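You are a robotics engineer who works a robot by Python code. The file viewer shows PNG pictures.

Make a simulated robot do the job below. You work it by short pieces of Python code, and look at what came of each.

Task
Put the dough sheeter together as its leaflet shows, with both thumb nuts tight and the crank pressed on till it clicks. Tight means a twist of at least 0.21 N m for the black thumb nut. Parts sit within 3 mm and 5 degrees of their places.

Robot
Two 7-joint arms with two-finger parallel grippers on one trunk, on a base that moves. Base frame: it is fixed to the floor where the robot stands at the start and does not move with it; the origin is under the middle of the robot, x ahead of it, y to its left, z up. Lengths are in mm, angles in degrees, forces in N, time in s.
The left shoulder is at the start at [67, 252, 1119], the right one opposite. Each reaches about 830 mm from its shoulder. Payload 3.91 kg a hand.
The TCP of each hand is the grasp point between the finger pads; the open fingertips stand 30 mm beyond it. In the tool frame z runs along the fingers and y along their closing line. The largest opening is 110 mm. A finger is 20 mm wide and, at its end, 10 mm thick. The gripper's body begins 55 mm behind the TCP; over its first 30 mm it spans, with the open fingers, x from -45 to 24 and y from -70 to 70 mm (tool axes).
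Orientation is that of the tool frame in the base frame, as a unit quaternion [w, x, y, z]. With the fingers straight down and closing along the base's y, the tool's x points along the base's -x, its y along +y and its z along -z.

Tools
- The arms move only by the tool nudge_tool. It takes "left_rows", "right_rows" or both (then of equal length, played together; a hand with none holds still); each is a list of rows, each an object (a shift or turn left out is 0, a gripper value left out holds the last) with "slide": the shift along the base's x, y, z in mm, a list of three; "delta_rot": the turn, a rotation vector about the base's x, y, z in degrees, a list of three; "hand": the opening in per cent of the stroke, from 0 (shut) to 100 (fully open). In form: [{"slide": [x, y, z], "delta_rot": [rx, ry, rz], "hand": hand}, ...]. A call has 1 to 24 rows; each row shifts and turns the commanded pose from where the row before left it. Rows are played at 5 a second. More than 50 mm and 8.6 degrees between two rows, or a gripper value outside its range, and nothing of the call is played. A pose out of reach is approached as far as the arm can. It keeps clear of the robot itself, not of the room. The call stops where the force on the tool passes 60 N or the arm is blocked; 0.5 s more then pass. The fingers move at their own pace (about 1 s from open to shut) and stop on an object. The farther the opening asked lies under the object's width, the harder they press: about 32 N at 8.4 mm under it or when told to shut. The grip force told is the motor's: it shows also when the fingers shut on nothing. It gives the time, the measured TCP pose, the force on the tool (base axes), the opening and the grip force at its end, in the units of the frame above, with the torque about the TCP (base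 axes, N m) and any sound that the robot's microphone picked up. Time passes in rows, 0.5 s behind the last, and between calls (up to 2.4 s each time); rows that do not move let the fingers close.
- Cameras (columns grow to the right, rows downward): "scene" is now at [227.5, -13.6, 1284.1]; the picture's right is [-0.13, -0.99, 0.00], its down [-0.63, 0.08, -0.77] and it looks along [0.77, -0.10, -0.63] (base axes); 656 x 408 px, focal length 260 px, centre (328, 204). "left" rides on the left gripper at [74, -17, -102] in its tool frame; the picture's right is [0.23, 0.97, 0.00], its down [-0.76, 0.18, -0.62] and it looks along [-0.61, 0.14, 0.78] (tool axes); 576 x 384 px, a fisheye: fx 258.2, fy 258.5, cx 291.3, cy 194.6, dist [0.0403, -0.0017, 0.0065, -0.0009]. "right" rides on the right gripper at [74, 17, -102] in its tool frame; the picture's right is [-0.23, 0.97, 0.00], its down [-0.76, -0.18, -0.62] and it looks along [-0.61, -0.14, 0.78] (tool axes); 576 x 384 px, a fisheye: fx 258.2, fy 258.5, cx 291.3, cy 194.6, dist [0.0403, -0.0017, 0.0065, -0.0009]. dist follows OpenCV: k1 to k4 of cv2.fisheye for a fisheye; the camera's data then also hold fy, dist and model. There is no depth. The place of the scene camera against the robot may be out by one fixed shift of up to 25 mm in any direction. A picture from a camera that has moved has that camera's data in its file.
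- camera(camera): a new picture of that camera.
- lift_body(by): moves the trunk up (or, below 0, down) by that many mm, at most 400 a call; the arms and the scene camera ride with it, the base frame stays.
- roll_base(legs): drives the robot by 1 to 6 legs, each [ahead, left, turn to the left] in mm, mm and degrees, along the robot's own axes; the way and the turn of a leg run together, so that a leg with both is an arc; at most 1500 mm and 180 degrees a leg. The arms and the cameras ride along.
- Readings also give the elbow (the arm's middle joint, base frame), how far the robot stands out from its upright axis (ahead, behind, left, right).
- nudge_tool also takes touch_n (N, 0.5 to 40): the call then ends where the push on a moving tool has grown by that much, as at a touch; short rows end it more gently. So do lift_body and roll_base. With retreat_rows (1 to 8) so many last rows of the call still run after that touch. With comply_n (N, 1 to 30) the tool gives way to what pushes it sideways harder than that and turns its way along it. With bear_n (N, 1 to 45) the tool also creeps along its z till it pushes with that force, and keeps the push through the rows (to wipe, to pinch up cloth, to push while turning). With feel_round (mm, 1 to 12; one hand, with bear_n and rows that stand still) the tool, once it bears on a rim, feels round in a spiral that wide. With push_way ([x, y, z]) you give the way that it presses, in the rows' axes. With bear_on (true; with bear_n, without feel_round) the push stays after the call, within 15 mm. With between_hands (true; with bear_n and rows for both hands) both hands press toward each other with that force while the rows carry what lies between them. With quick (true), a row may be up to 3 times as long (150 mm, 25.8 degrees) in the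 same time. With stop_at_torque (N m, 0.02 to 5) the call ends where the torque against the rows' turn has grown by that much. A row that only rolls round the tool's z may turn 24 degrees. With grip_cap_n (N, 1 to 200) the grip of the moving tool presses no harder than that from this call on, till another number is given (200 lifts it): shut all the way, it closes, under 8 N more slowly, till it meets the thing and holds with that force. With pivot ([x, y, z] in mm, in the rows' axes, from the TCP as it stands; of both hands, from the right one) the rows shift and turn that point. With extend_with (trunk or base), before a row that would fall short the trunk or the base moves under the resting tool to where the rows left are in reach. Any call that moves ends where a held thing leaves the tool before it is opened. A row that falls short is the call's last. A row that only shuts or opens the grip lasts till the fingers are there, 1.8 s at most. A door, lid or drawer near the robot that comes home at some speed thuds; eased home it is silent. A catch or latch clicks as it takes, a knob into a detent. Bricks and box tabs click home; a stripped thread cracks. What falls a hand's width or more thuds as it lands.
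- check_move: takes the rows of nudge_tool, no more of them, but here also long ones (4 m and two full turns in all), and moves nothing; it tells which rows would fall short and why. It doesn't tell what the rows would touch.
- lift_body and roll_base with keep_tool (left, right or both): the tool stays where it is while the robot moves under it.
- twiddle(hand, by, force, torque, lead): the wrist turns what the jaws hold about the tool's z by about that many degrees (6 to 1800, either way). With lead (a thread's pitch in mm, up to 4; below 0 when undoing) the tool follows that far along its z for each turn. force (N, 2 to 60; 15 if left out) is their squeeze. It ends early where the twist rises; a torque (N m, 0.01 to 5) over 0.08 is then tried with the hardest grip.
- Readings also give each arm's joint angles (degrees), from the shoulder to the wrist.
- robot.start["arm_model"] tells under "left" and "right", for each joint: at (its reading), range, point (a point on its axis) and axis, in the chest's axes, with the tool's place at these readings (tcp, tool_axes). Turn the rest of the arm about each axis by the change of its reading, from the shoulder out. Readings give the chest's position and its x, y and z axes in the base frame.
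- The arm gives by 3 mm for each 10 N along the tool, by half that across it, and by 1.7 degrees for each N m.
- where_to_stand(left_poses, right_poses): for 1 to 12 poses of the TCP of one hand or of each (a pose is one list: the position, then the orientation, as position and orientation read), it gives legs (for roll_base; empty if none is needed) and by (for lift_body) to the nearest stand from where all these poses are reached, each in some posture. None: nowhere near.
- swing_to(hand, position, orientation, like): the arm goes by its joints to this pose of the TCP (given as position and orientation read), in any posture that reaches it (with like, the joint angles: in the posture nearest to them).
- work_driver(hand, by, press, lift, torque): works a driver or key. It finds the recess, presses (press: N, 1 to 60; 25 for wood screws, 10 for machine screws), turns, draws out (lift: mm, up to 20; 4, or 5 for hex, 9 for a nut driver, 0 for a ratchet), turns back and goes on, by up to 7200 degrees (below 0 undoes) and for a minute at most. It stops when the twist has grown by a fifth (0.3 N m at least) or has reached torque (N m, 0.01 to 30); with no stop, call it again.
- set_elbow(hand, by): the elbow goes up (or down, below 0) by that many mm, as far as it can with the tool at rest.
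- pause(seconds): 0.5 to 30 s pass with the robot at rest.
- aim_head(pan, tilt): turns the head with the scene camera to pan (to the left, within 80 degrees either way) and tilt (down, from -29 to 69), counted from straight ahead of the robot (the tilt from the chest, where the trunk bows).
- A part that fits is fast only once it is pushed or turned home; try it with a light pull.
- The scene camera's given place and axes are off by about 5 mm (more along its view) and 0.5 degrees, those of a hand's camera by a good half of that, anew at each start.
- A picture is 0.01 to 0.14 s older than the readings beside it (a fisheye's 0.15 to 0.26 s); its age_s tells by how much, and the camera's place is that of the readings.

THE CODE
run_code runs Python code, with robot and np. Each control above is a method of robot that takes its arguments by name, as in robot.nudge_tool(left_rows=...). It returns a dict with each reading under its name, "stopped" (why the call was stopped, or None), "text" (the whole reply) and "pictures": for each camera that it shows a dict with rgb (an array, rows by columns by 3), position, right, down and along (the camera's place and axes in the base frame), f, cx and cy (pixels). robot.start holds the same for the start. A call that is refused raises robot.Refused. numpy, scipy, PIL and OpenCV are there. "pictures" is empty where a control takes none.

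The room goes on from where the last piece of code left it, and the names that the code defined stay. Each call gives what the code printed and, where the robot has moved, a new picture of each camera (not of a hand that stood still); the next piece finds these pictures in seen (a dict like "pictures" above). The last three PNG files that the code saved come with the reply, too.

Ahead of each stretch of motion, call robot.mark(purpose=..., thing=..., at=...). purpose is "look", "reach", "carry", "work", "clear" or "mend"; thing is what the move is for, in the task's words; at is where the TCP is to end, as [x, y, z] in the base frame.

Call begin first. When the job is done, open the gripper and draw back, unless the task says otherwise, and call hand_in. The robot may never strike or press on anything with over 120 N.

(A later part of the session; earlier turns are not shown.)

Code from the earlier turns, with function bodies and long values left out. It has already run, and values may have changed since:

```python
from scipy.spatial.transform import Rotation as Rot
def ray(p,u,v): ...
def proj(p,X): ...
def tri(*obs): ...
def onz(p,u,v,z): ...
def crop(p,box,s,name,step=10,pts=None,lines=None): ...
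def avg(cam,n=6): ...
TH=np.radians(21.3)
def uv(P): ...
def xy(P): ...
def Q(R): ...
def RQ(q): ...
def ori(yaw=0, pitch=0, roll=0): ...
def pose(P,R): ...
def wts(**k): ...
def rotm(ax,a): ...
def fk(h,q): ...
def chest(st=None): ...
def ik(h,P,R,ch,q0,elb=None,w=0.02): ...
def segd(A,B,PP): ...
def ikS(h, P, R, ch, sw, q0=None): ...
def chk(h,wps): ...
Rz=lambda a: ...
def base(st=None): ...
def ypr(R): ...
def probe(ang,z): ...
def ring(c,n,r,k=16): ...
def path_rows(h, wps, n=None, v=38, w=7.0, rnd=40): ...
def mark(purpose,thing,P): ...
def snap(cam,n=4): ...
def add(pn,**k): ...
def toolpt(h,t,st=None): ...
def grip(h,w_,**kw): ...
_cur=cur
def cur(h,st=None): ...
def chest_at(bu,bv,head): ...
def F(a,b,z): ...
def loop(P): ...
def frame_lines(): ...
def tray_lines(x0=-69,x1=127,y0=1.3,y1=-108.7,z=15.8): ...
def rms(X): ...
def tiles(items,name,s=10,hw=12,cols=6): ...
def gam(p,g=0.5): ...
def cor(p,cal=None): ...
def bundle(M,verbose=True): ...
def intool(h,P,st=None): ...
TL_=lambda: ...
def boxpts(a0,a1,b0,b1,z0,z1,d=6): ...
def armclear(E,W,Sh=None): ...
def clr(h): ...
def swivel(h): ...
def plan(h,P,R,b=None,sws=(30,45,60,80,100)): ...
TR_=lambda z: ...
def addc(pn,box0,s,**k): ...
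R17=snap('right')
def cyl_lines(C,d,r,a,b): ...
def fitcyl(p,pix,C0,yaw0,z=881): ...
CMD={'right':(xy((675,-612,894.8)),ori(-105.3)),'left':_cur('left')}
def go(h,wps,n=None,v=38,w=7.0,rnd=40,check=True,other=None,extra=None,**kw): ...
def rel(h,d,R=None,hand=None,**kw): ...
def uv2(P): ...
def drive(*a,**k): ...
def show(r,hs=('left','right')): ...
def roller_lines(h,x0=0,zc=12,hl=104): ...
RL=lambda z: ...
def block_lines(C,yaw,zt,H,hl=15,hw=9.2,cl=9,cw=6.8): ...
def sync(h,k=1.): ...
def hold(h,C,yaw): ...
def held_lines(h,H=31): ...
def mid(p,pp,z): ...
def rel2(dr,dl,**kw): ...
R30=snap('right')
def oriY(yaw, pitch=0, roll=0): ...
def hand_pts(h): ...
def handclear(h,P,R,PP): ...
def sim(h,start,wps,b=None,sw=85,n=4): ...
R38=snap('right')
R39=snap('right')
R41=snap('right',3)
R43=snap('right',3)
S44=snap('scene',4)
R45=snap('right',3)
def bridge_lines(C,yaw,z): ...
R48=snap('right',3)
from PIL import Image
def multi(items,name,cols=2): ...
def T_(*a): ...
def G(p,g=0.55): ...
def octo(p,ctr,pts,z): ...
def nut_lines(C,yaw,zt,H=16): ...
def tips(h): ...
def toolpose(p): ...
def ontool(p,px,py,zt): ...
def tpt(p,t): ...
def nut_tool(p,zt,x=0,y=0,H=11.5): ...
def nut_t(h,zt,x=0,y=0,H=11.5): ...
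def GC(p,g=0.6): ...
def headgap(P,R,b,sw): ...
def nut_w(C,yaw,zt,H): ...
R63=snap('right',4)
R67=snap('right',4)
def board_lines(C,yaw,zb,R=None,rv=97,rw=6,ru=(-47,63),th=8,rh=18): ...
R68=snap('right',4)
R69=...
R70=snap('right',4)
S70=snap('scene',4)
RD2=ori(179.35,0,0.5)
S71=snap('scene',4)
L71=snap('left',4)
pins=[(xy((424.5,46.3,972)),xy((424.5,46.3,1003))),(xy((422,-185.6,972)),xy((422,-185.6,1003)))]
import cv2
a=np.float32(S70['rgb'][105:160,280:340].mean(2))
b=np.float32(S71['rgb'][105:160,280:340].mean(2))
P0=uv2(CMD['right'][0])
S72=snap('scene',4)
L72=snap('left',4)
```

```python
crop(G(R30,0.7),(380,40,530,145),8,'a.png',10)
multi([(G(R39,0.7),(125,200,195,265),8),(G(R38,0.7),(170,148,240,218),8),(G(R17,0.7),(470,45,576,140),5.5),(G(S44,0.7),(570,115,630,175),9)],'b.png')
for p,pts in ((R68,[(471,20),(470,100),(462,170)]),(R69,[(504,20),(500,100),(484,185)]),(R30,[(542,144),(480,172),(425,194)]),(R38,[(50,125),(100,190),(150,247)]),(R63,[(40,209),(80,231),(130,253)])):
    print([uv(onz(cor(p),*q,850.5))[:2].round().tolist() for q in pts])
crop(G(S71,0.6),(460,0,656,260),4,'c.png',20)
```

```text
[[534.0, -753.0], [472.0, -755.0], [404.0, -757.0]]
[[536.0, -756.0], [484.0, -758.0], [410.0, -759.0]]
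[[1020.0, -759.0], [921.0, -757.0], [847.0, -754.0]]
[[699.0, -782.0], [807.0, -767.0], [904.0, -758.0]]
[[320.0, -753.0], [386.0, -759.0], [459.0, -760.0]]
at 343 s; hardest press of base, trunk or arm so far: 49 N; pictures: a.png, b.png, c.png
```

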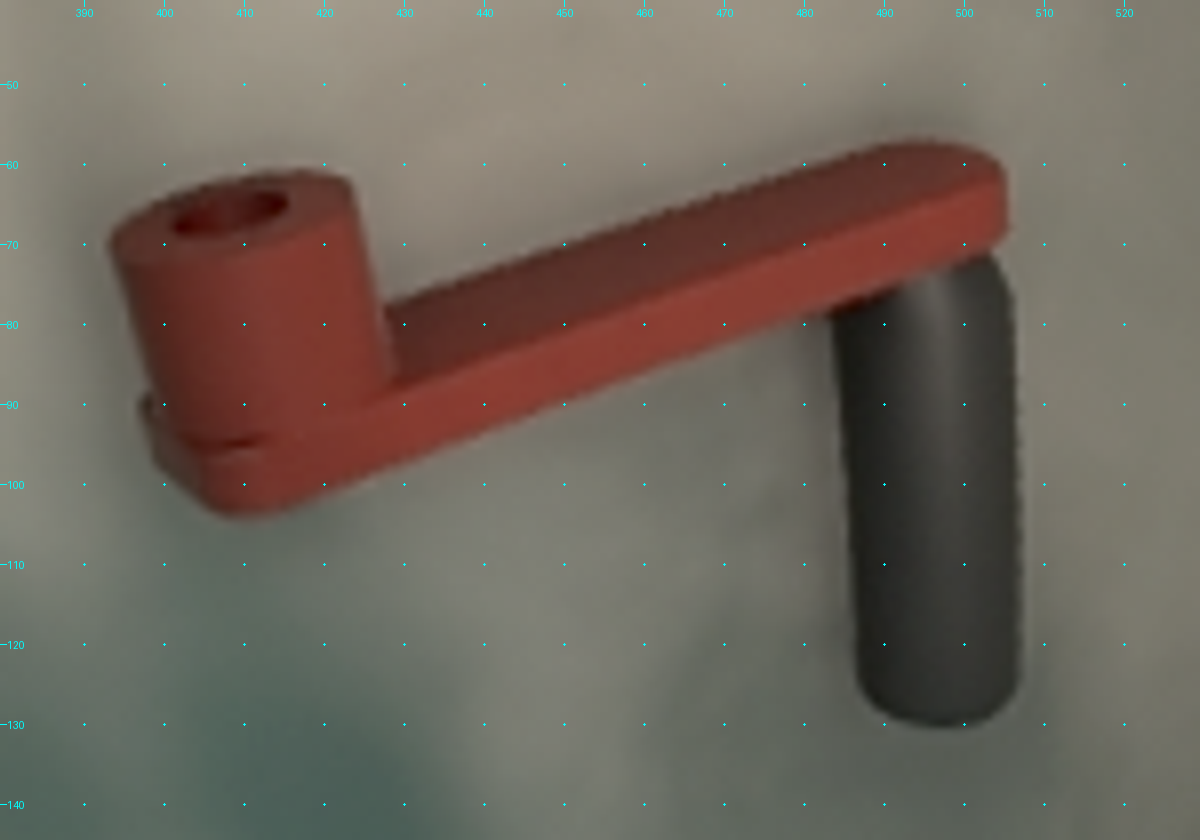

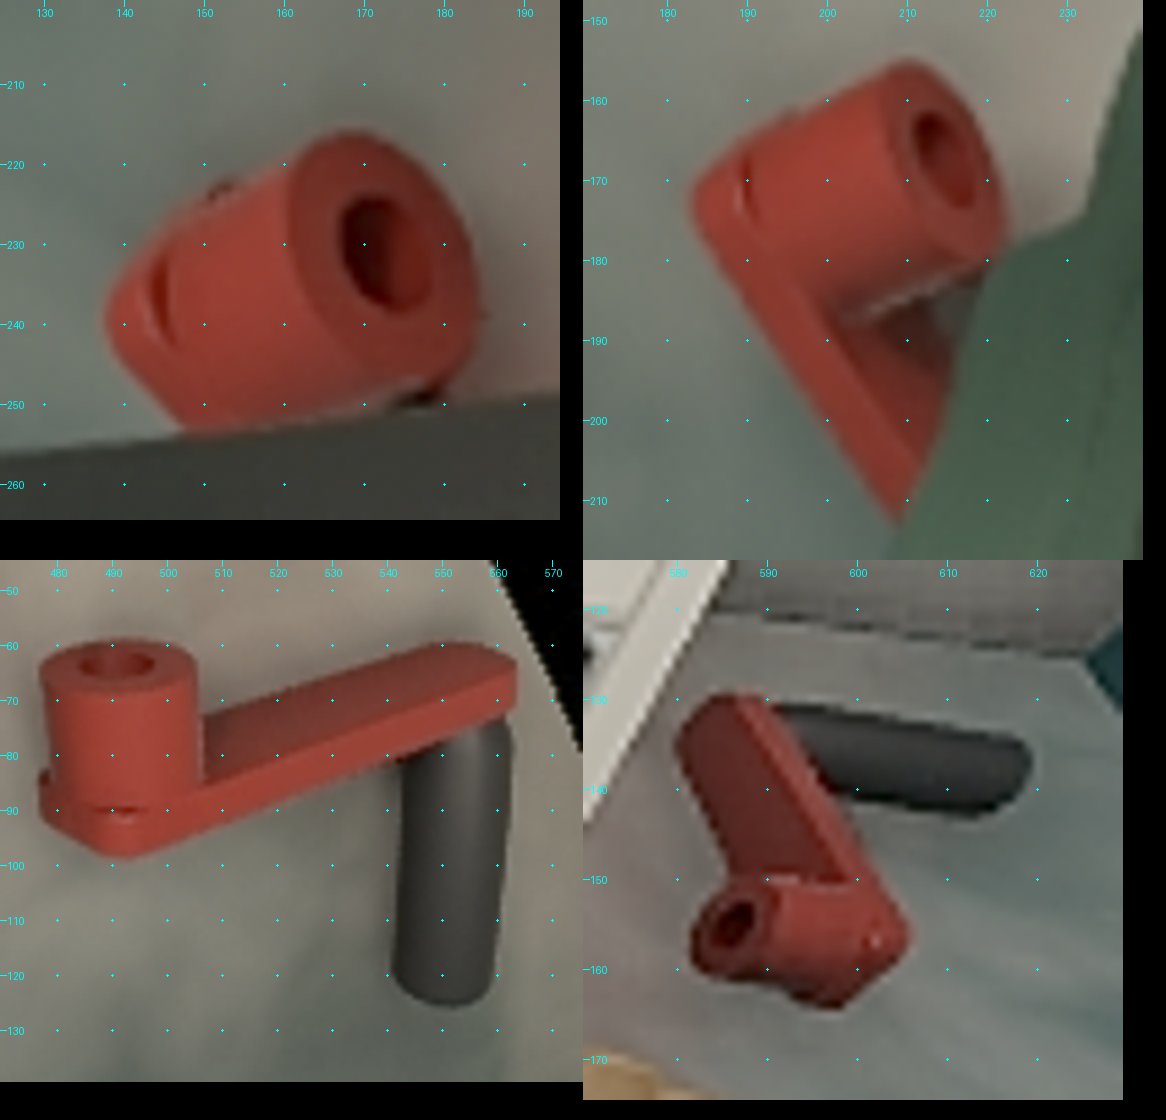

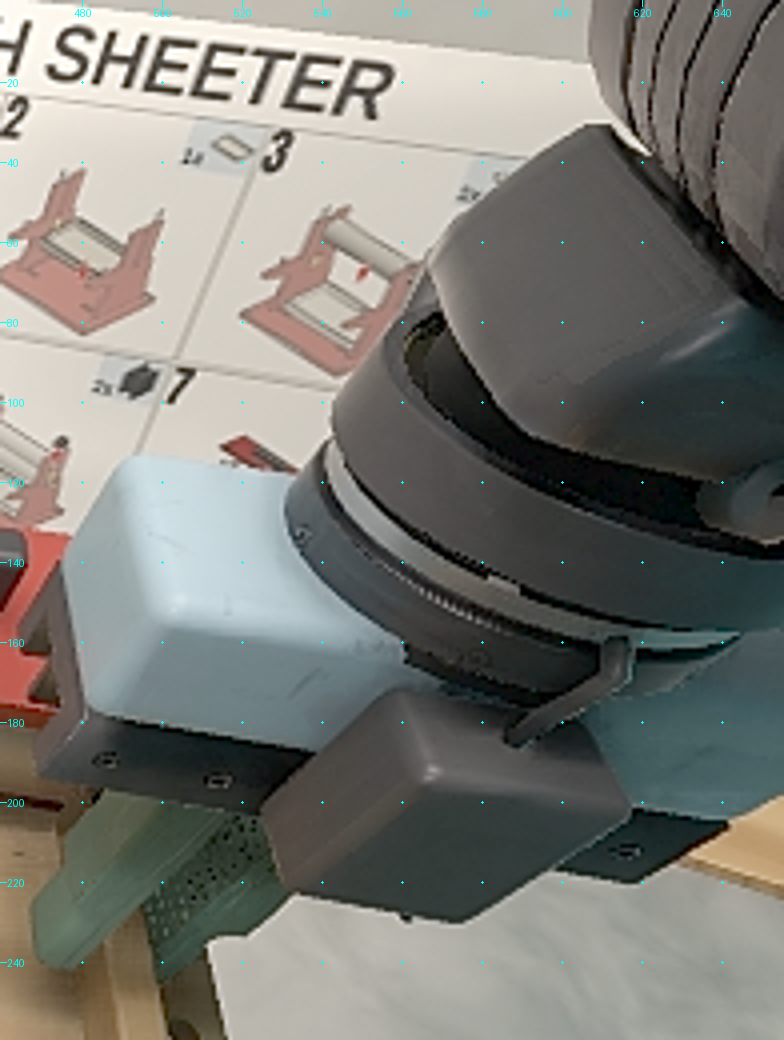

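```python
print('socket',T_((cor(R30),408.2,66.2),(cor(R39),173,231.3),(cor(R38),214.6,167.4),(cor(R17),490.7,63.5),(cor(S44),586.6,154.8)))
print('socket',T_((cor(R30),408.2,66.2),(cor(R39),173,231.3),(cor(R38),214.6,167.4)))
c=cor(R30)
for n,px,z in [('face L',(393,70),865),('face R',(423.3,62.5),865),('sock L',(401,68),865),('sock R',(415.5,64.3),865),('arm top inner near',(420,91),877),('arm top inner far',(498,63.5),877),('arm top outer near',(420,102),877),('arm top outer far',(500,72),877),('handle end',(496.7,130.5),866),('handle L',(485.5,100),864),('handle R',(507,100),864),('arm bot inner',(428,77.3),851),('arm bot inner far',(488,58),851)]:
    print(n,uv(onz(c,*px,z)).round(1))
def crank_lines(S,Rm,rh=14,Lh=24,ta=8,wa=13,La=90,rg=11,Lg=66):
    P=lambda a,b,z:np.array(S)+Rm.apply([a,b,z]);T=np.arange(16)*np.pi/8
    circ=lambda a,b,r_:loop([P(a+r_*np.cos(t),b,r_*np.sin(t)) for t in T])
    L=circ(0,0,rh)+circ(0,0,6.5)+circ(0,-Lh,rh)+circ(La,-Lh-ta,rg)+circ(La,-Lh-ta-Lg,rg)
    for b in (-Lh,-Lh-ta): L+=loop([P(-rh,b,wa),P(La+wa,b,wa),P(La+wa,b,-wa),P(-rh,b,-wa)])
    return L
```

```text
socket (array([ 854.4, -601.6,  867.4]), [2.8, 2.5, 1.3, 1.6, 0.7])
socket (array([ 854.2, -601.8,  868.3]), [2.6, 2.7, 0.7])
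face L [ 845.2 -601.2  865. ]
face R [ 871.5 -604.8  865. ]
sock L [ 851.9 -602.2  865. ]
sock R [ 864.6 -603.8  865. ]
arm top inner near [ 857.6 -621.3  877. ]
arm top inner far [ 935.1 -623.8  877. ]
arm top outer near [ 855.2 -630.1  877. ]
arm top outer far [ 936.  -631.8  877. ]
handle end [ 934.9 -696.8  866. ]
handle L [ 925.5 -660.1  864. ]
handle R [ 951.7 -669.3  864. ]
arm bot inner [ 877.6 -624.1  851. ]
arm bot inner far [ 943.9 -627.5  851. ]
at 343 s; hardest press of base, trunk or arm so far: 49 N; pictures: none, as the robot has not moved
```

```python
Rc=Rot.from_euler('z',TH+np.radians(-1.5))
CK=dict(rh=13.3,Lh=22,ta=8,wa=13,La=85,rg=11,Lg=64)
CL=crank_lines(xy((857.5,-602.5,864)),Rc,**CK)
crop(GC(R30,0.7),(380,40,530,145),8,'a.png',10,lines=CL)
def multiL(items,name,L,cols=2):
    ims=[]
    for it in items:
        crop(it[0],it[1],it[2],name,10,lines=L);ims.append(Image.open(name).copy())
    W=max(i.width for i in ims);H=max(i.height for i in ims);rows=(len(ims)+cols-1)//cols
    o=Image.new('RGB',(W*cols,H*rows))
    for k,i in enumerate(ims): o.paste(i,((k%cols)*W,(k//cols)*H))
    o.save(name)
multiL([(GC(R39,0.7),(125,200,195,265),8),(GC(R38,0.7),(170,148,240,218),8),(GC(R17,0.7),(470,45,576,140),5.5),(GC(S44,0.7),(570,115,630,175),9)],'b.png',CL)
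TL=[];T=np.arange(16)*np.pi/8
for b in (-202,-224): TL+=loop([xy((516.5+6*np.cos(t),b,965.5+6*np.sin(t))) for t in T])
multiL([(GC(R45,0.7),(118,50,158,90),10),(GC(R70,0.6),(0,95,40,145),8),(GC(R67,0.7),(310,88,350,128),10),(GC(S44,0.7),(395,210,435,250),10),(GC(R41,0.7),(262,95,302,135),10),(GC(R43,0.7),(250,115,290,155),10)],'c.png',TL,3)
```

```text
at 343 s; hardest press of base, trunk or arm so far: 49 N; pictures: a.png, b.png, c.png
```

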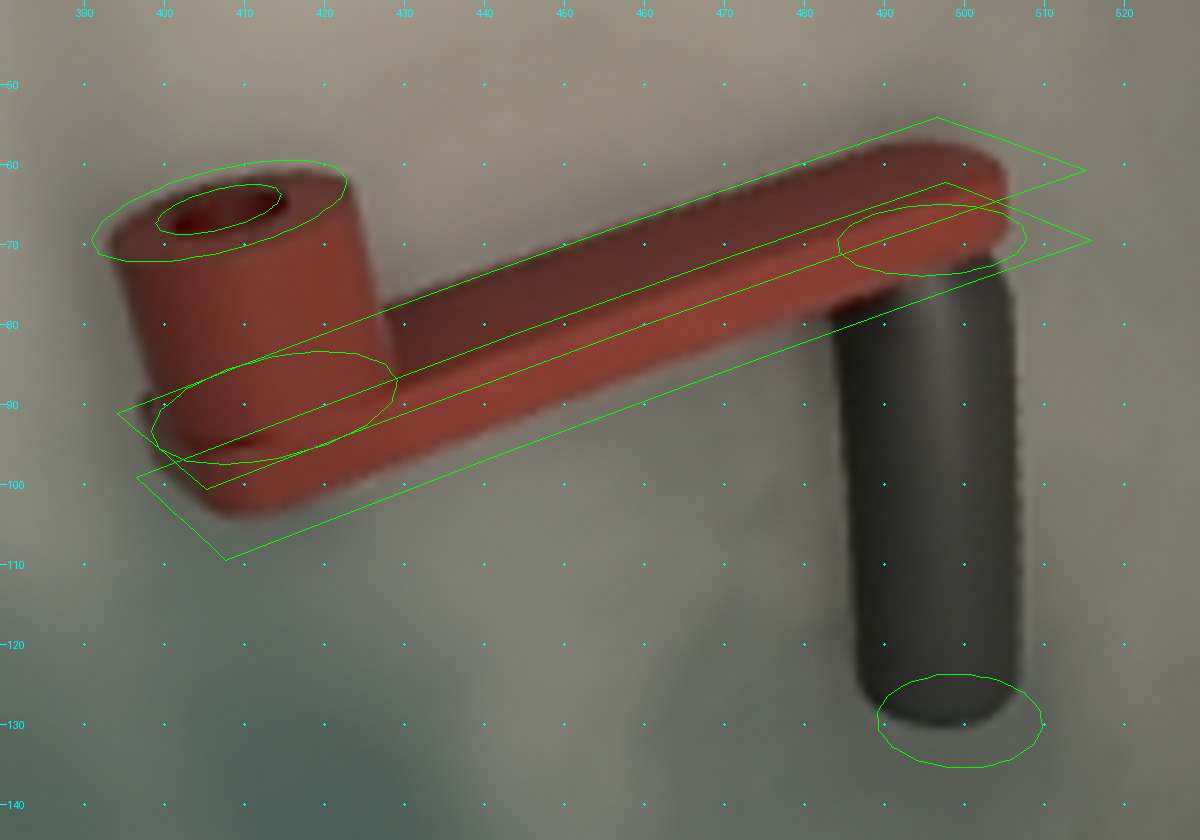

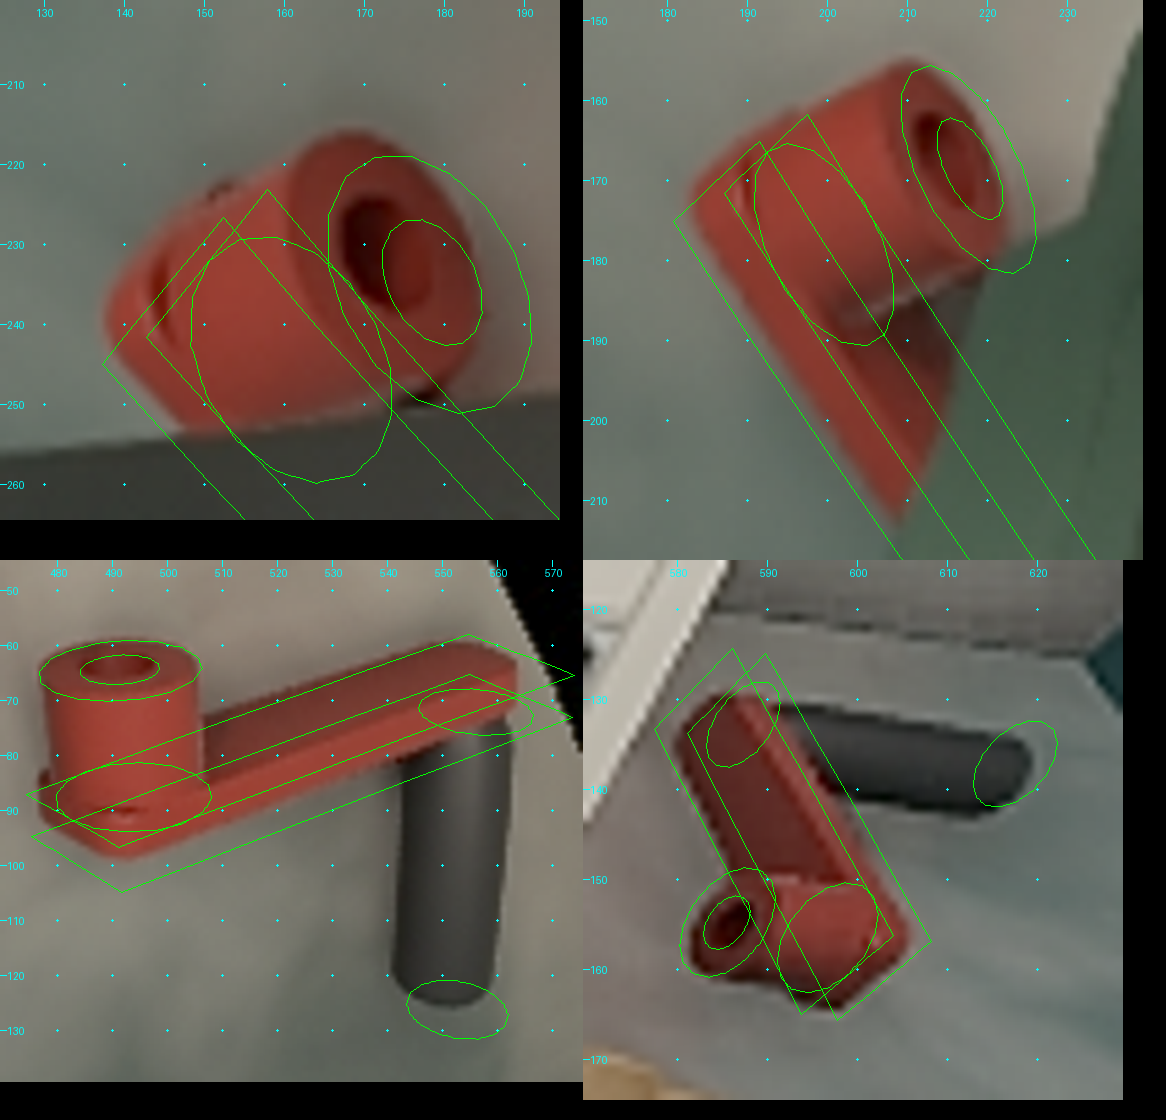

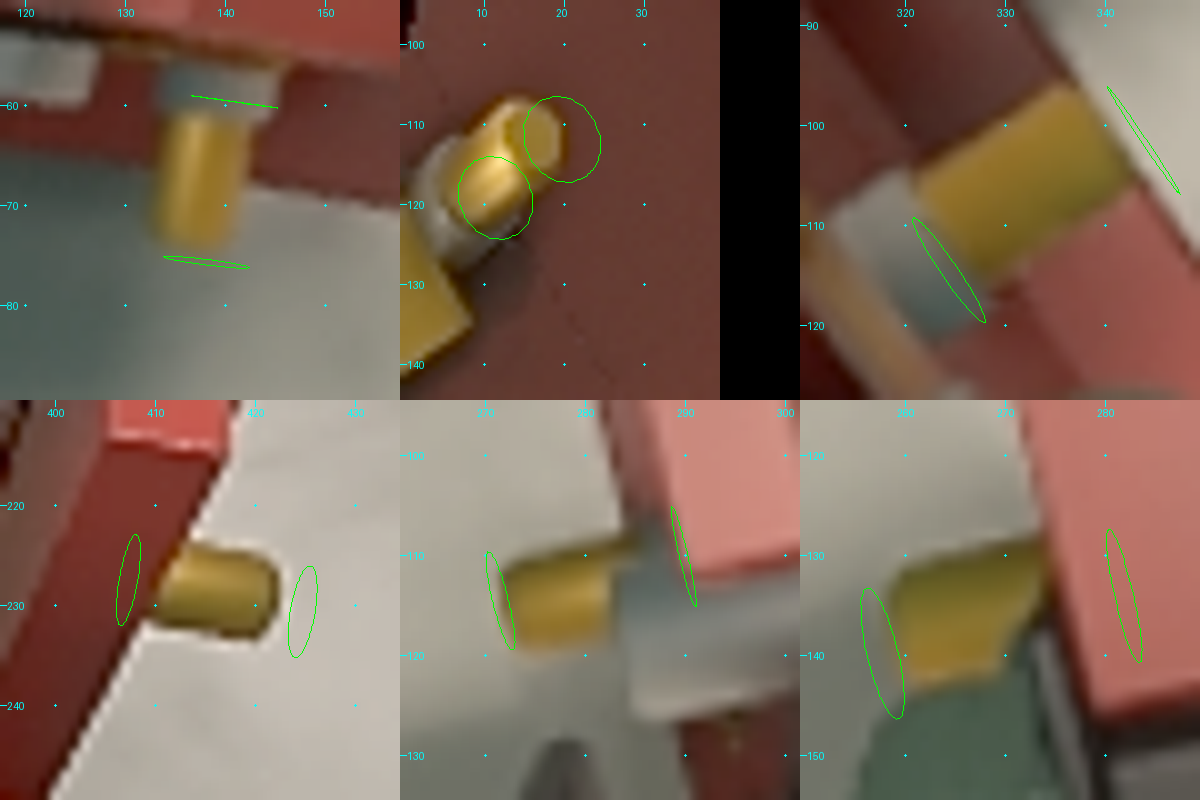

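```python
mark('clear','feed board',(438,-167,1075))
grip('right',27)
P0=uv2(CMD['right'][0])
r=go('right',[(P0+[0,0,30],None,None),(P0+[-5,-2,62],None,None)],v=22,rnd=10)
mark('reach','crank',(856,-616.5,885.3))
RK=ori(-91.3,0,19)
r=go('right',[((445,-220,1130),ori(-165,0,3),44),((487,-355,1180),Rot.from_euler('z',-18,degrees=True)*ori(-100,0,12),None)],v=34)
print(clr('right'),swivel('right'))
S73=snap('scene',4);L73=snap('left',4);R73=snap('right',4)
BLs=board_lines((423.6+1.2,-69.5),-0.66,972)
crop(GC(S73,0.8),(260,100,560,330),4,'a.png',20,lines=BLs)
```

```text
t 343.2 stopped: None base [ 46.7 -37.7   0.1] trunk 122.0
  right [ 443.9 -166.8 1012.5] ypr [179.4  -0.    0.6] F [-0.6 -0.2  0.2] T [ 0.02  0.01 -0.02] w 26.6 g 0.1 q [125  38 -84 123 -79  95  86] elb [ 390. -466. 1167.]
  !! left_mean force: [-0.06, -0.1, 0.07]
  !! right_mean force: [0.14, 0.02, -0.87]
  !! stops so far: 1
t 344.6 stopped: None base [ 46.7 -37.7   0.1] trunk 122.0
  right [ 438.5 -167.3 1076.1] ypr [179.4  -0.    0.6] F [ 0.5  0.7 -0.3] T [0.01 0.02 0.02] w 26.6 g 0.0 q [131  38 -79 120 -71 100  86] elb [ 384. -468. 1198.]
  !! stops so far: 1
t 347.3 stopped: None base [ 46.7 -37.7   0.1] trunk 122.0
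  right [ 489.  -354.4 1178.7] ypr [-118.2    3.5   11.4] F [-0.5  0.6  0.2] T [0.02 0.01 0.01] w 43.7 g 0.1 q [135  61 -70 103 -66 111 -11] elb [ 282. -566. 1196.]
  !! stops so far: 1
{'frame': 300, 'leaf': 347, 'wall': 114} 108
at 347 s; hardest press of base, trunk or arm so far: 49 N; pictures: scene, right, a.png
```

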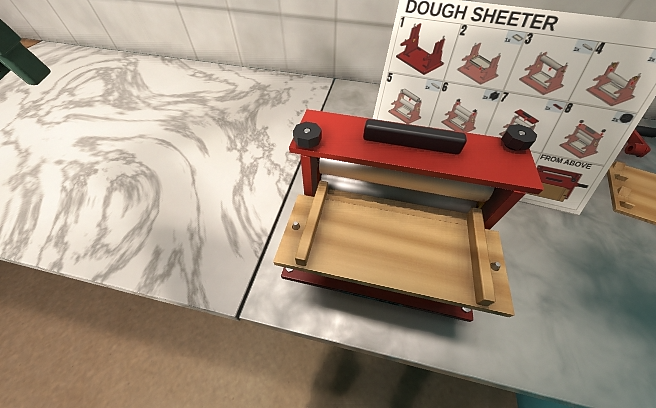

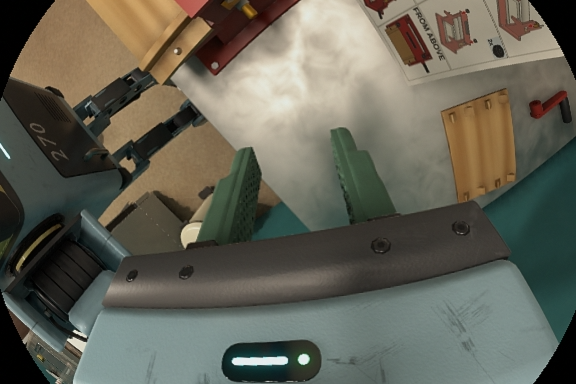

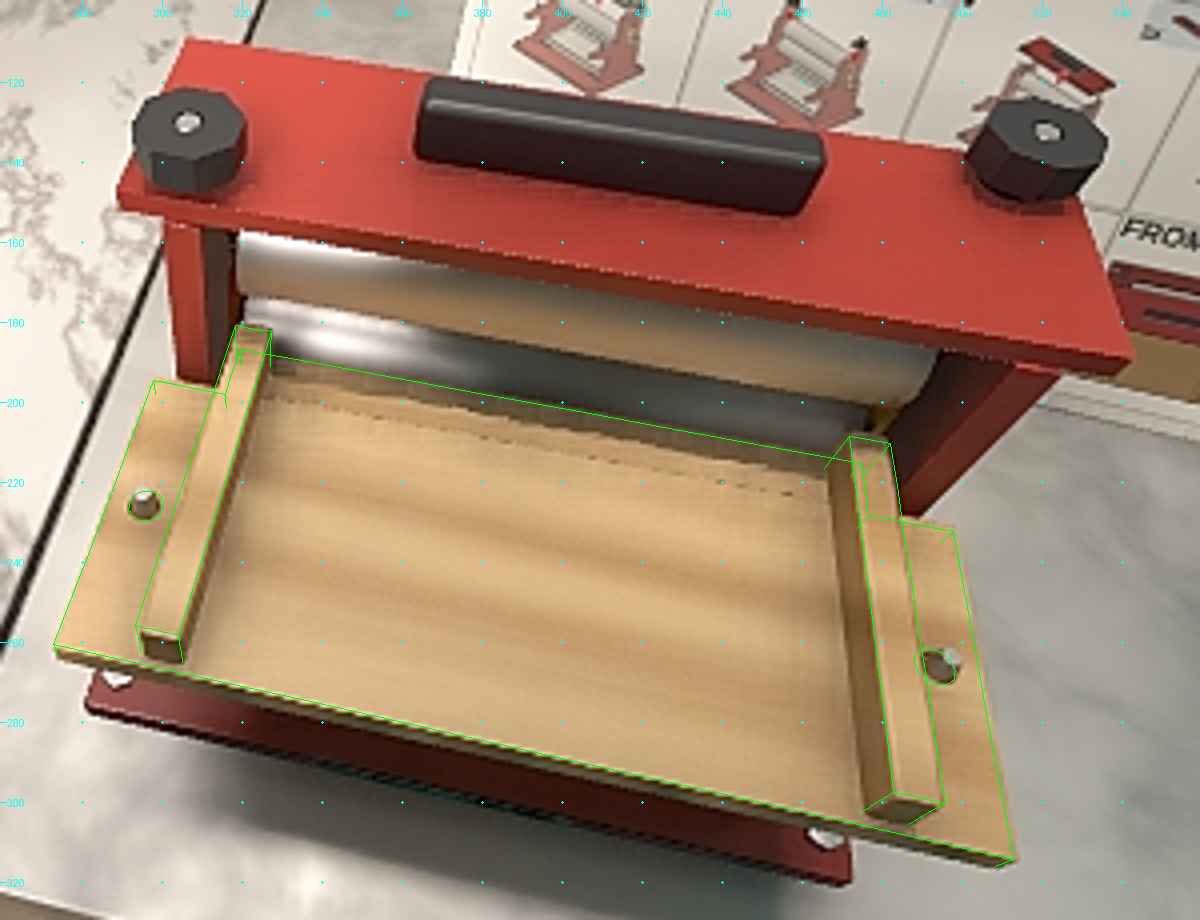

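```python
for px in ((108,110),(125,170),(140,215),(150,245)):
    print([uv(onz(cor(R48),*px,z)).round().tolist() for z in (1000,970)])
for px in ((80,110),(105,150),(122,180)):
    print([uv(onz(cor(R73),*px,z)).round().tolist() for z in (1000,970)])
wps=[((770,-430,1188),ori(-95,0,16)),((835,-560,1130),RK),((854,-604,1000),None),((855,-610,925),None)]
sim('right',((708,-315,1180),ori(-100,0,12)),wps,b=(188,-148,18),sw=90,n=3)
```

```text
[[319.0, -8.0, 1000.0], [288.0, -7.0, 970.0]]
[[358.0, -92.0, 1000.0], [331.0, -99.0, 970.0]]
[[384.0, -155.0, 1000.0], [361.0, -168.0, 970.0]]
[[400.0, -199.0, 1000.0], [378.0, -218.0, 970.0]]
[[255.0, -115.0, 1000.0], [227.0, -94.0, 970.0]]
[[240.0, -188.0, 1000.0], [210.0, -175.0, 970.0]]
[[223.0, -238.0, 1000.0], [191.0, -230.0, 970.0]]
[ 729. -353. 1183.] [ 170   64 -116   97  -57   98  -29] 468 {'frame': 331, 'leaf': 185, 'wall': 77} hand-leaf 46 
[ 749. -392. 1185.] [ 174   65 -122   91  -57   99  -39] 492 {'frame': 356, 'leaf': 183, 'wall': 70} hand-leaf 37 [1]
[ 770. -430. 1188.] [ 175   65 -127   83  -56  101  -49] 519 {'frame': 377, 'leaf': 185, 'wall': 68} hand-leaf 39 [1]
[ 792. -473. 1169.] [ 173   67 -129   76  -58  101  -59] 541 {'frame': 380, 'leaf': 177, 'wall': 63} hand-leaf 27 [1]
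[ 813. -517. 1149.] [ 168   67 -127   67  -60  102  -70] 567 {'frame': 374, 'leaf': 175, 'wall': 64} hand-leaf 48 
[ 835. -560. 1130.] [ 159   66 -121   54  -62  104  -81] 598 {'frame': 361, 'leaf': 176, 'wall': 74} hand-leaf 93 
[ 841. -575. 1087.] [ 152   69 -117   54  -64  101  -84] 598 {'frame': 360, 'leaf': 162, 'wall': 63} hand-leaf 117 
[ 848. -589. 1043.] [ 142   70 -109   52  -67   98  -88] 602 {'frame': 356, 'leaf': 151, 'wall': 51} hand-leaf 111 
[ 854. -604. 1000.] [ 130   70 -100   48  -69   96  -92] 610 {'frame': 349, 'leaf': 145, 'wall': 38} hand-leaf 115 
[ 854. -606.  975.] [124  71 -95  48 -70  94 -93] 609 {'frame': 348, 'leaf': 143, 'wall': 36} hand-leaf 119 
[ 855. -608.  950.] [117  71 -90  47 -71  92 -94] 610 {'frame': 346, 'leaf': 141, 'wall': 34} hand-leaf 127 
[ 855. -610.  925.] [111  70 -85  46 -72  90 -95] 612 {'frame': 343, 'leaf': 141, 'wall': 32} hand-leaf 135
at 347 s; hardest press of base, trunk or arm so far: 49 N; pictures: none, as the robot has not moved
```

```python
r=drive(178,-148,18)
if not r['stopped']:
    wps=[((770,-440,1195),ori(-95,0,16),None),((830,-565,1135),RK,None),((853,-603,1000),None,None),((855,-609,925),None,44)]
    r=go('right',wps,v=34)
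    print(clr('right'),swivel('right'))
    R74=snap('right',4)
    crop(G(R74,0.7),(230,70,450,230),5,'a.png',10)
```

```text
t 349.5 stopped: None base [ 183.2 -147.1   18.2] trunk 121.0
  left [ 441.6  288.5 1162.3] ypr [18.4  9.5  3.1] F [ 0.1 -0.6 -0.5] T [ 0.03 -0.03  0.  ] w 29.6 g 0.0 q [ 144   69  -77  121  -70  110 -123] elb [ 193.  443. 1202.]
  right [ 697.3 -311.1 1179.5] ypr [-99.7  -0.3  12. ] F [0.1 0.1 0.2] T [ 0.04 -0.01 -0.01] w 43.7 g 0.0 q [135  61 -70 103 -66 111 -11] elb [ 570. -576. 1196.]
  !! stops so far: 1
t 353.2 stopped: None base [ 183.4 -147.2   18.2] trunk 121.0
  right [ 854.  -608.3  923.9] ypr [-91.5  -0.2  19. ] F [0.5 0.1 0.1] T [ 0.    0.01 -0.02] w 43.7 g 0.1 q [112  69 -86  44 -72  90 -96] elb [ 554. -603. 1117.]
  !! stops so far: 1
{'frame': 337, 'leaf': 138, 'wall': 33} 89
at 353 s; hardest press of base, trunk or arm so far: 49 N; pictures: scene, right, left, a.png
```

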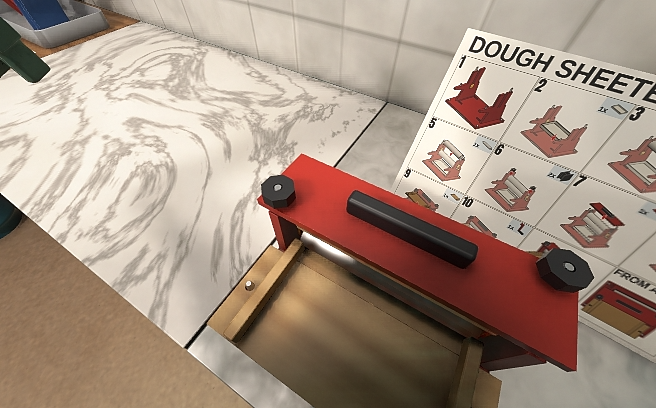

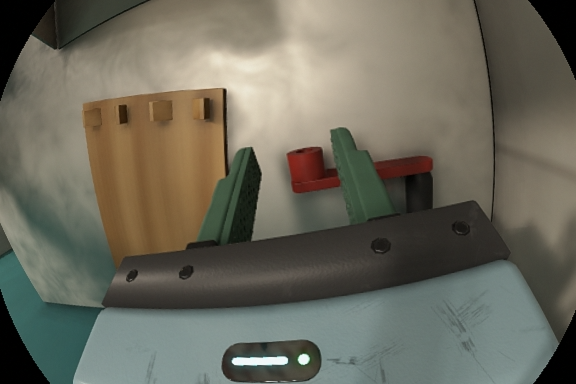

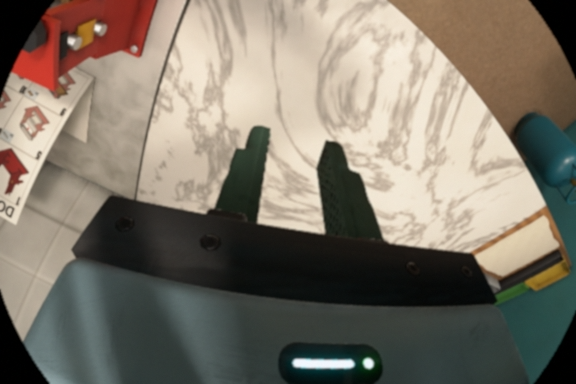

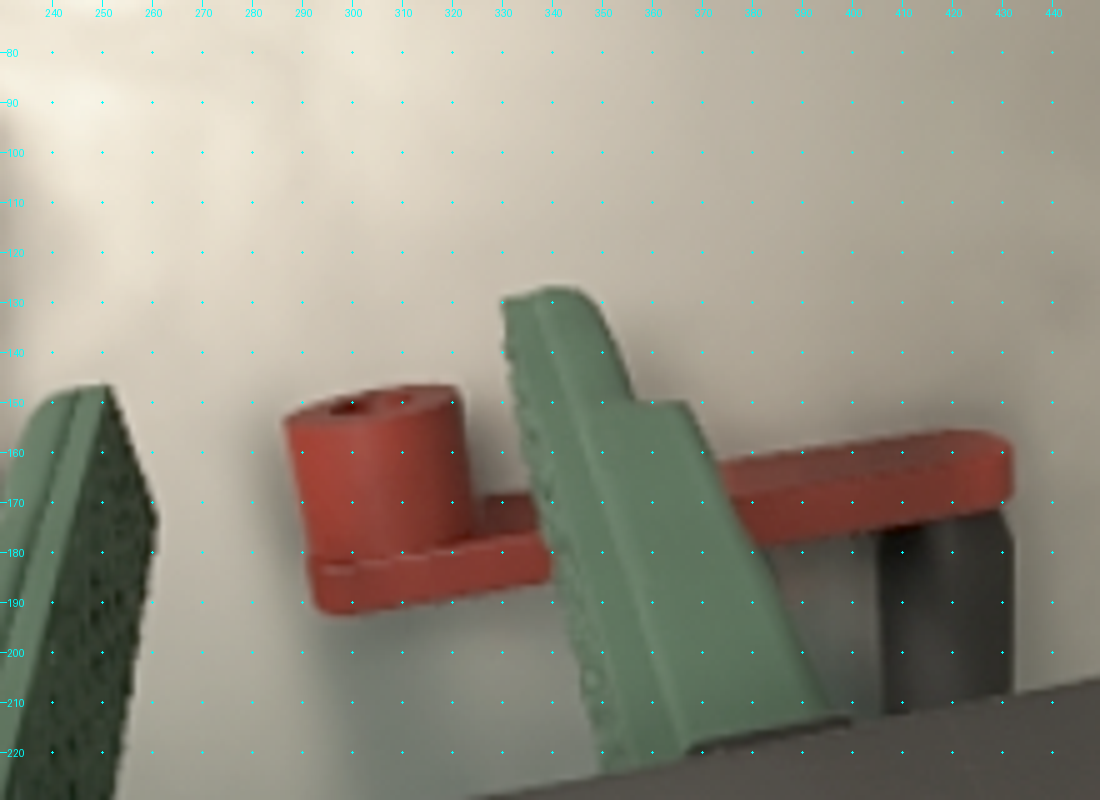

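```python
def tc(p):
    P,Rt=toolpose(p);c=cor(p);h=p['cam'];T=np.array(p['st'][h+'_position'])
    c['position']=c['position']-(P+Rt@[3.4,-0.8,0])+T;return c
c=tc(R74)
for n,px,z in [('socket',(304,150.3),863),('face L',(286.3,154),863),('face R',(321.7,148),863),('face top',(305,153.8),875.5),('arm top inner near',(330,176.5),875),('arm top inner far',(420,162.7),875),('arm top outer near',(305,191.8),875),('arm top outer mid',(385,178),875),('arm top outer far',(420,172.8),875),('arm bot inner',(330,168.3),851),('arm bot inner far',(415,156),851),('hub L',(290.3,179),863),('hub R',(324.5,170),863),('handle L',(405.5,200),862),('handle R',(432.3,195),862)]:
    print(n,uv(onz(c,*px,z)).round(1))
CK=dict(rh=12.5,Lh=21,ta=8,wa=12,La=80,rg=10.5,Lg=62)
q=dict(c);q['rgb']=gam(R74,0.7)
crop(q,(230,110,450,230),5.5,'a.png',10,lines=tips('right')+crank_lines(xy((858,-603,863)),Rc,**CK))
```

```text
socket [ 857.5 -604.5  863. ]
face L [ 844.6 -604.3  863. ]
face R [ 869.9 -605.6  863. ]
face top [ 858.6 -604.8  875.5]
arm top inner near [ 871.5 -623.7  875. ]
arm top inner far [ 935.3 -626.8  875. ]
arm top outer near [ 852.5 -630.8  875. ]
arm top outer mid [ 908.7 -632.6  875. ]
arm top outer far [ 934.5 -634.   875. ]
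arm bot inner [ 872.8 -624.4  851. ]
arm bot inner far [ 940.8 -628.2  851. ]
hub L [ 842.9 -622.9  863. ]
hub R [ 868.6 -621.6  863. ]
handle L [ 925.8 -658.   862. ]
handle R [ 948.6 -658.8  862. ]
at 353 s; hardest press of base, trunk or arm so far: 49 N; pictures: a.png
```

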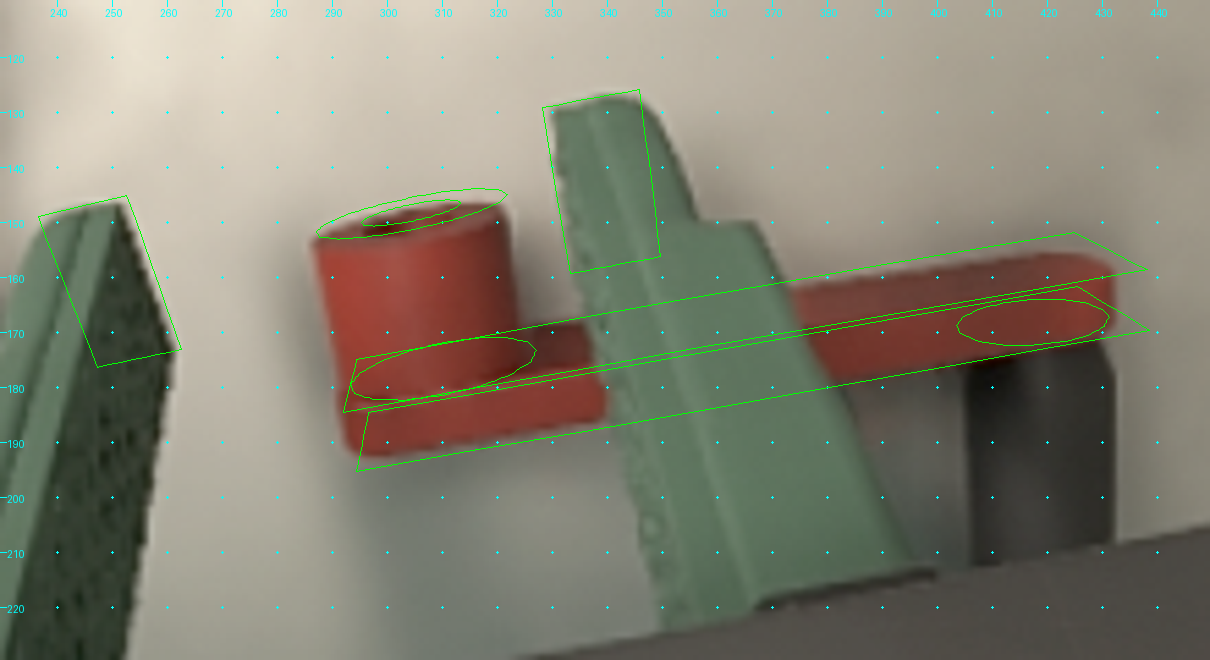

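```python
RK=Rot.from_euler('z',-2.6,degrees=True)*ori(-90,0,19)
r=go('right',[((857.5,-613,903),RK,40),((857.5,-615,886.5),None,38)],v=10,rnd=6,touch_n=6)
print(clr('right'))
R75=snap('right',4)
c=tc(R75);q=dict(c);q['rgb']=gam(R75,0.7)
CK=dict(rh=12.6,Lh=18.5,ta=8,wa=12,La=82,rg=11,Lg=62);Rc=Rot.from_euler('z',TH+np.radians(-2.7))
crop(q,(230,110,450,230),5.5,'a.png',10,lines=tips('right')+crank_lines(xy((857.3,-604.7,863)),Rc,**CK))
crop(q,(240,115,370,215),9,'b.png',10)
```

```text
t 355.2 stopped: None base [ 183.4 -147.2   18.2] trunk 121.0
  right [ 857.  -614.7  884.7] ypr [-92.5   0.9  19. ] F [-0.4  0.1  0.2] T [-0.01 -0.03  0.02] w 39.6 g 0.1 q [107  67 -86  40 -69  86 -99] elb [ 556. -598. 1103.]
  !! stops so far: 1
{'frame': 329, 'leaf': 135, 'wall': 28}
at 355 s; hardest press of base, trunk or arm so far: 49 N; pictures: scene, right, a.png, b.png
```

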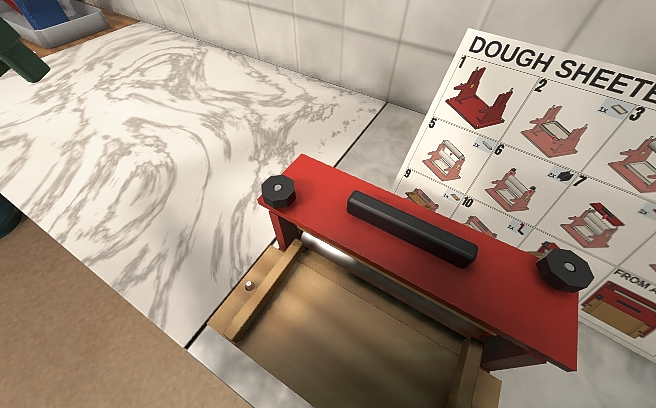

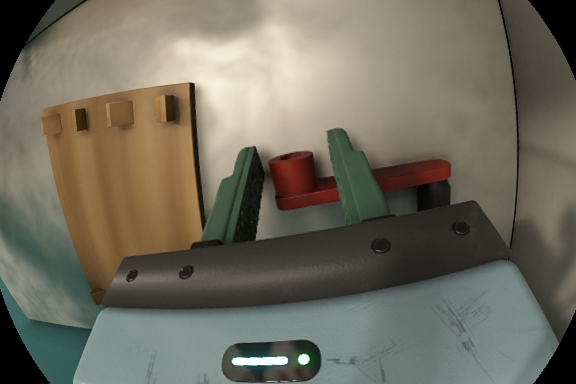

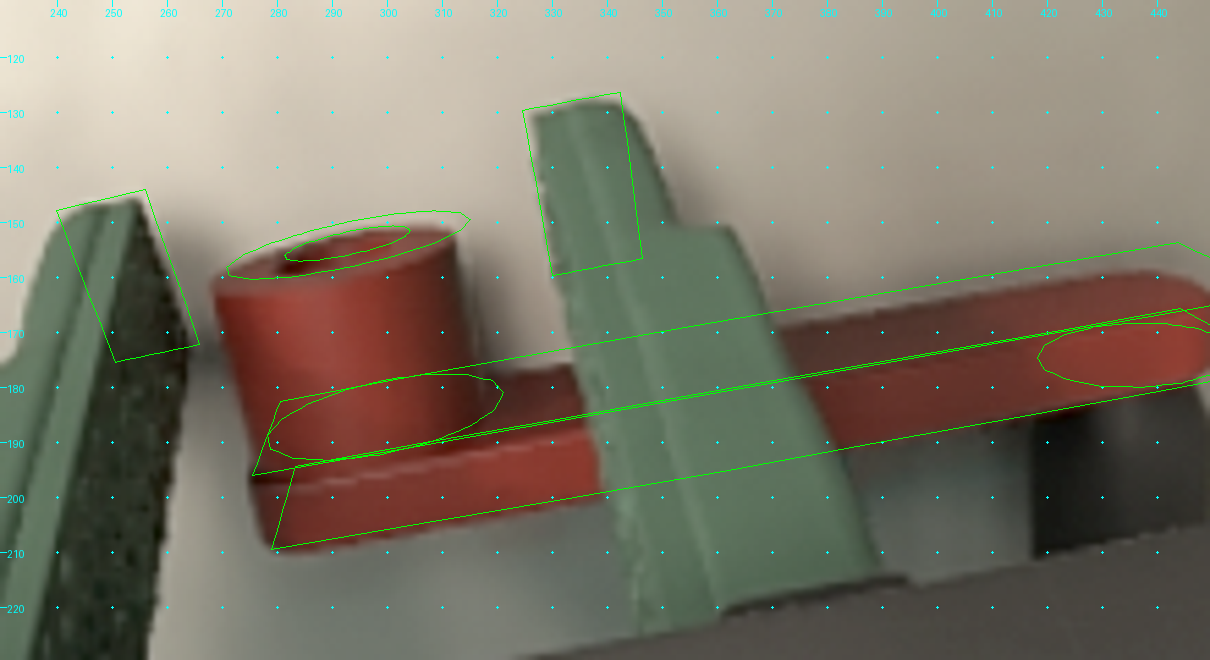

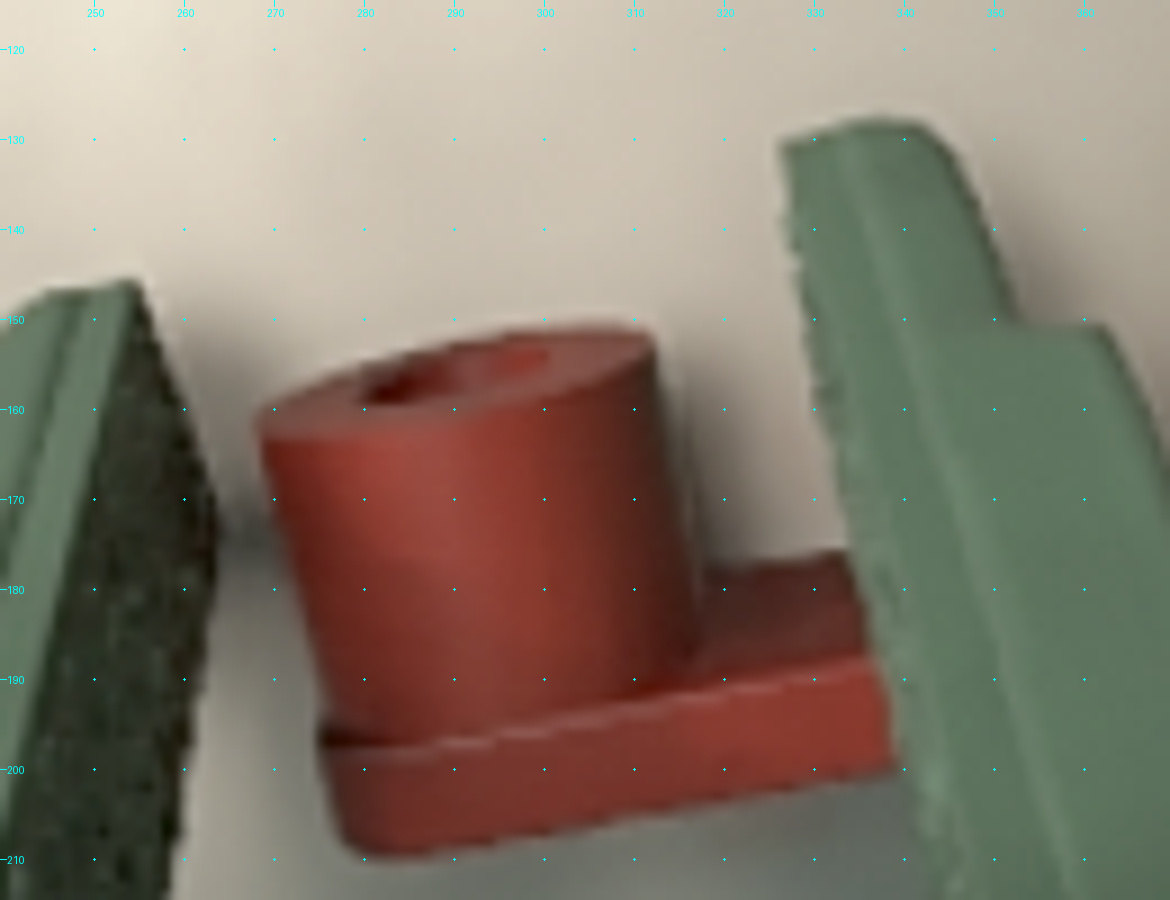

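```python
d=xy((-1.0,-1.9,0.3))
r=robot.nudge_tool(right_rows=[{'slide':[float(a) for a in d]},{'hand':0}]);show(r,('right',))
CMD['right']=(CMD['right'][0]+d,CMD['right'][1])
R76=snap('right',4)
c=tc(R76);q=dict(c);q['rgb']=gam(R76,0.7)
crop(q,(230,110,470,230),5,'a.png',10,lines=tips('right')+crank_lines(xy((856,-606.4,863)),Rc,**CK))
Rend=Rot.from_euler('z',18.2,degrees=True)*ori(-90,0,19)
wps=[((855,-612,930),RK),((850,-600,1020),None),((815,-560,1150),None),((750,-440,1200),ori(-85,0,19)),((655,-200,1150),Rend)]
sim('right',(uv2(CMD['right'][0]),RK),wps,sw=92,n=2)
```

```text
t 355.9 stopped: None base [ 183.4 -147.2   18.2] trunk 121.0
  right [ 855.5 -617.5  886.7] ypr [-92.5   0.9  19. ] F [ 0.9 -0.8  0.3] T [ 0.02  0.01 -0.01] w 25.0 g 31.7 q [107  68 -86  40 -70  86 -99] elb [ 557. -602. 1102.]
  !! stops so far: 1
[ 856. -614.  908.] [106  68 -79  42 -74  89 -97] 620 {'frame': 333, 'leaf': 139, 'wall': 28} hand-leaf 144 
[ 855. -612.  930.] [111  69 -82  44 -74  91 -95] 617 {'frame': 337, 'leaf': 140, 'wall': 30} hand-leaf 136 
[ 852. -606.  975.] [122  70 -91  47 -72  94 -92] 612 {'frame': 344, 'leaf': 142, 'wall': 36} hand-leaf 118 
[ 850. -600. 1020.] [ 133   70 -100   47  -70   97  -90] 610 {'frame': 348, 'leaf': 148, 'wall': 42} hand-leaf 113 
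[ 832. -580. 1085.] [ 151   70 -115   54  -66  101  -83] 597 {'frame': 363, 'leaf': 166, 'wall': 58} hand-leaf 119 
[ 815. -560. 1150.] [ 165   67 -124   57  -62  105  -78] 591 {'frame': 370, 'leaf': 194, 'wall': 67} hand-leaf 90 
[ 782. -500. 1175.] [ 177   68 -131   73  -58  103  -68] 551 {'frame': 386, 'leaf': 194, 'wall': 57} hand-leaf 46 [1]
[ 750. -440. 1200.] [ 181   67 -130   84  -54  101  -60] 517 {'frame': 387, 'leaf': 202, 'wall': 58} hand-leaf 53 [1]
[ 702. -320. 1175.] [ 164   65 -109  101  -53   95  -44] 454 {'frame': 310, 'leaf': 179, 'wall': 78} hand-leaf 67 
[ 655. -200. 1150.] [144  53 -88 109 -57  90 -29] 422 {'frame': 227, 'leaf': 162, 'wall': 140} hand-leaf 109
at 356 s; hardest press of base, trunk or arm so far: 49 N; pictures: scene, right, a.png
```

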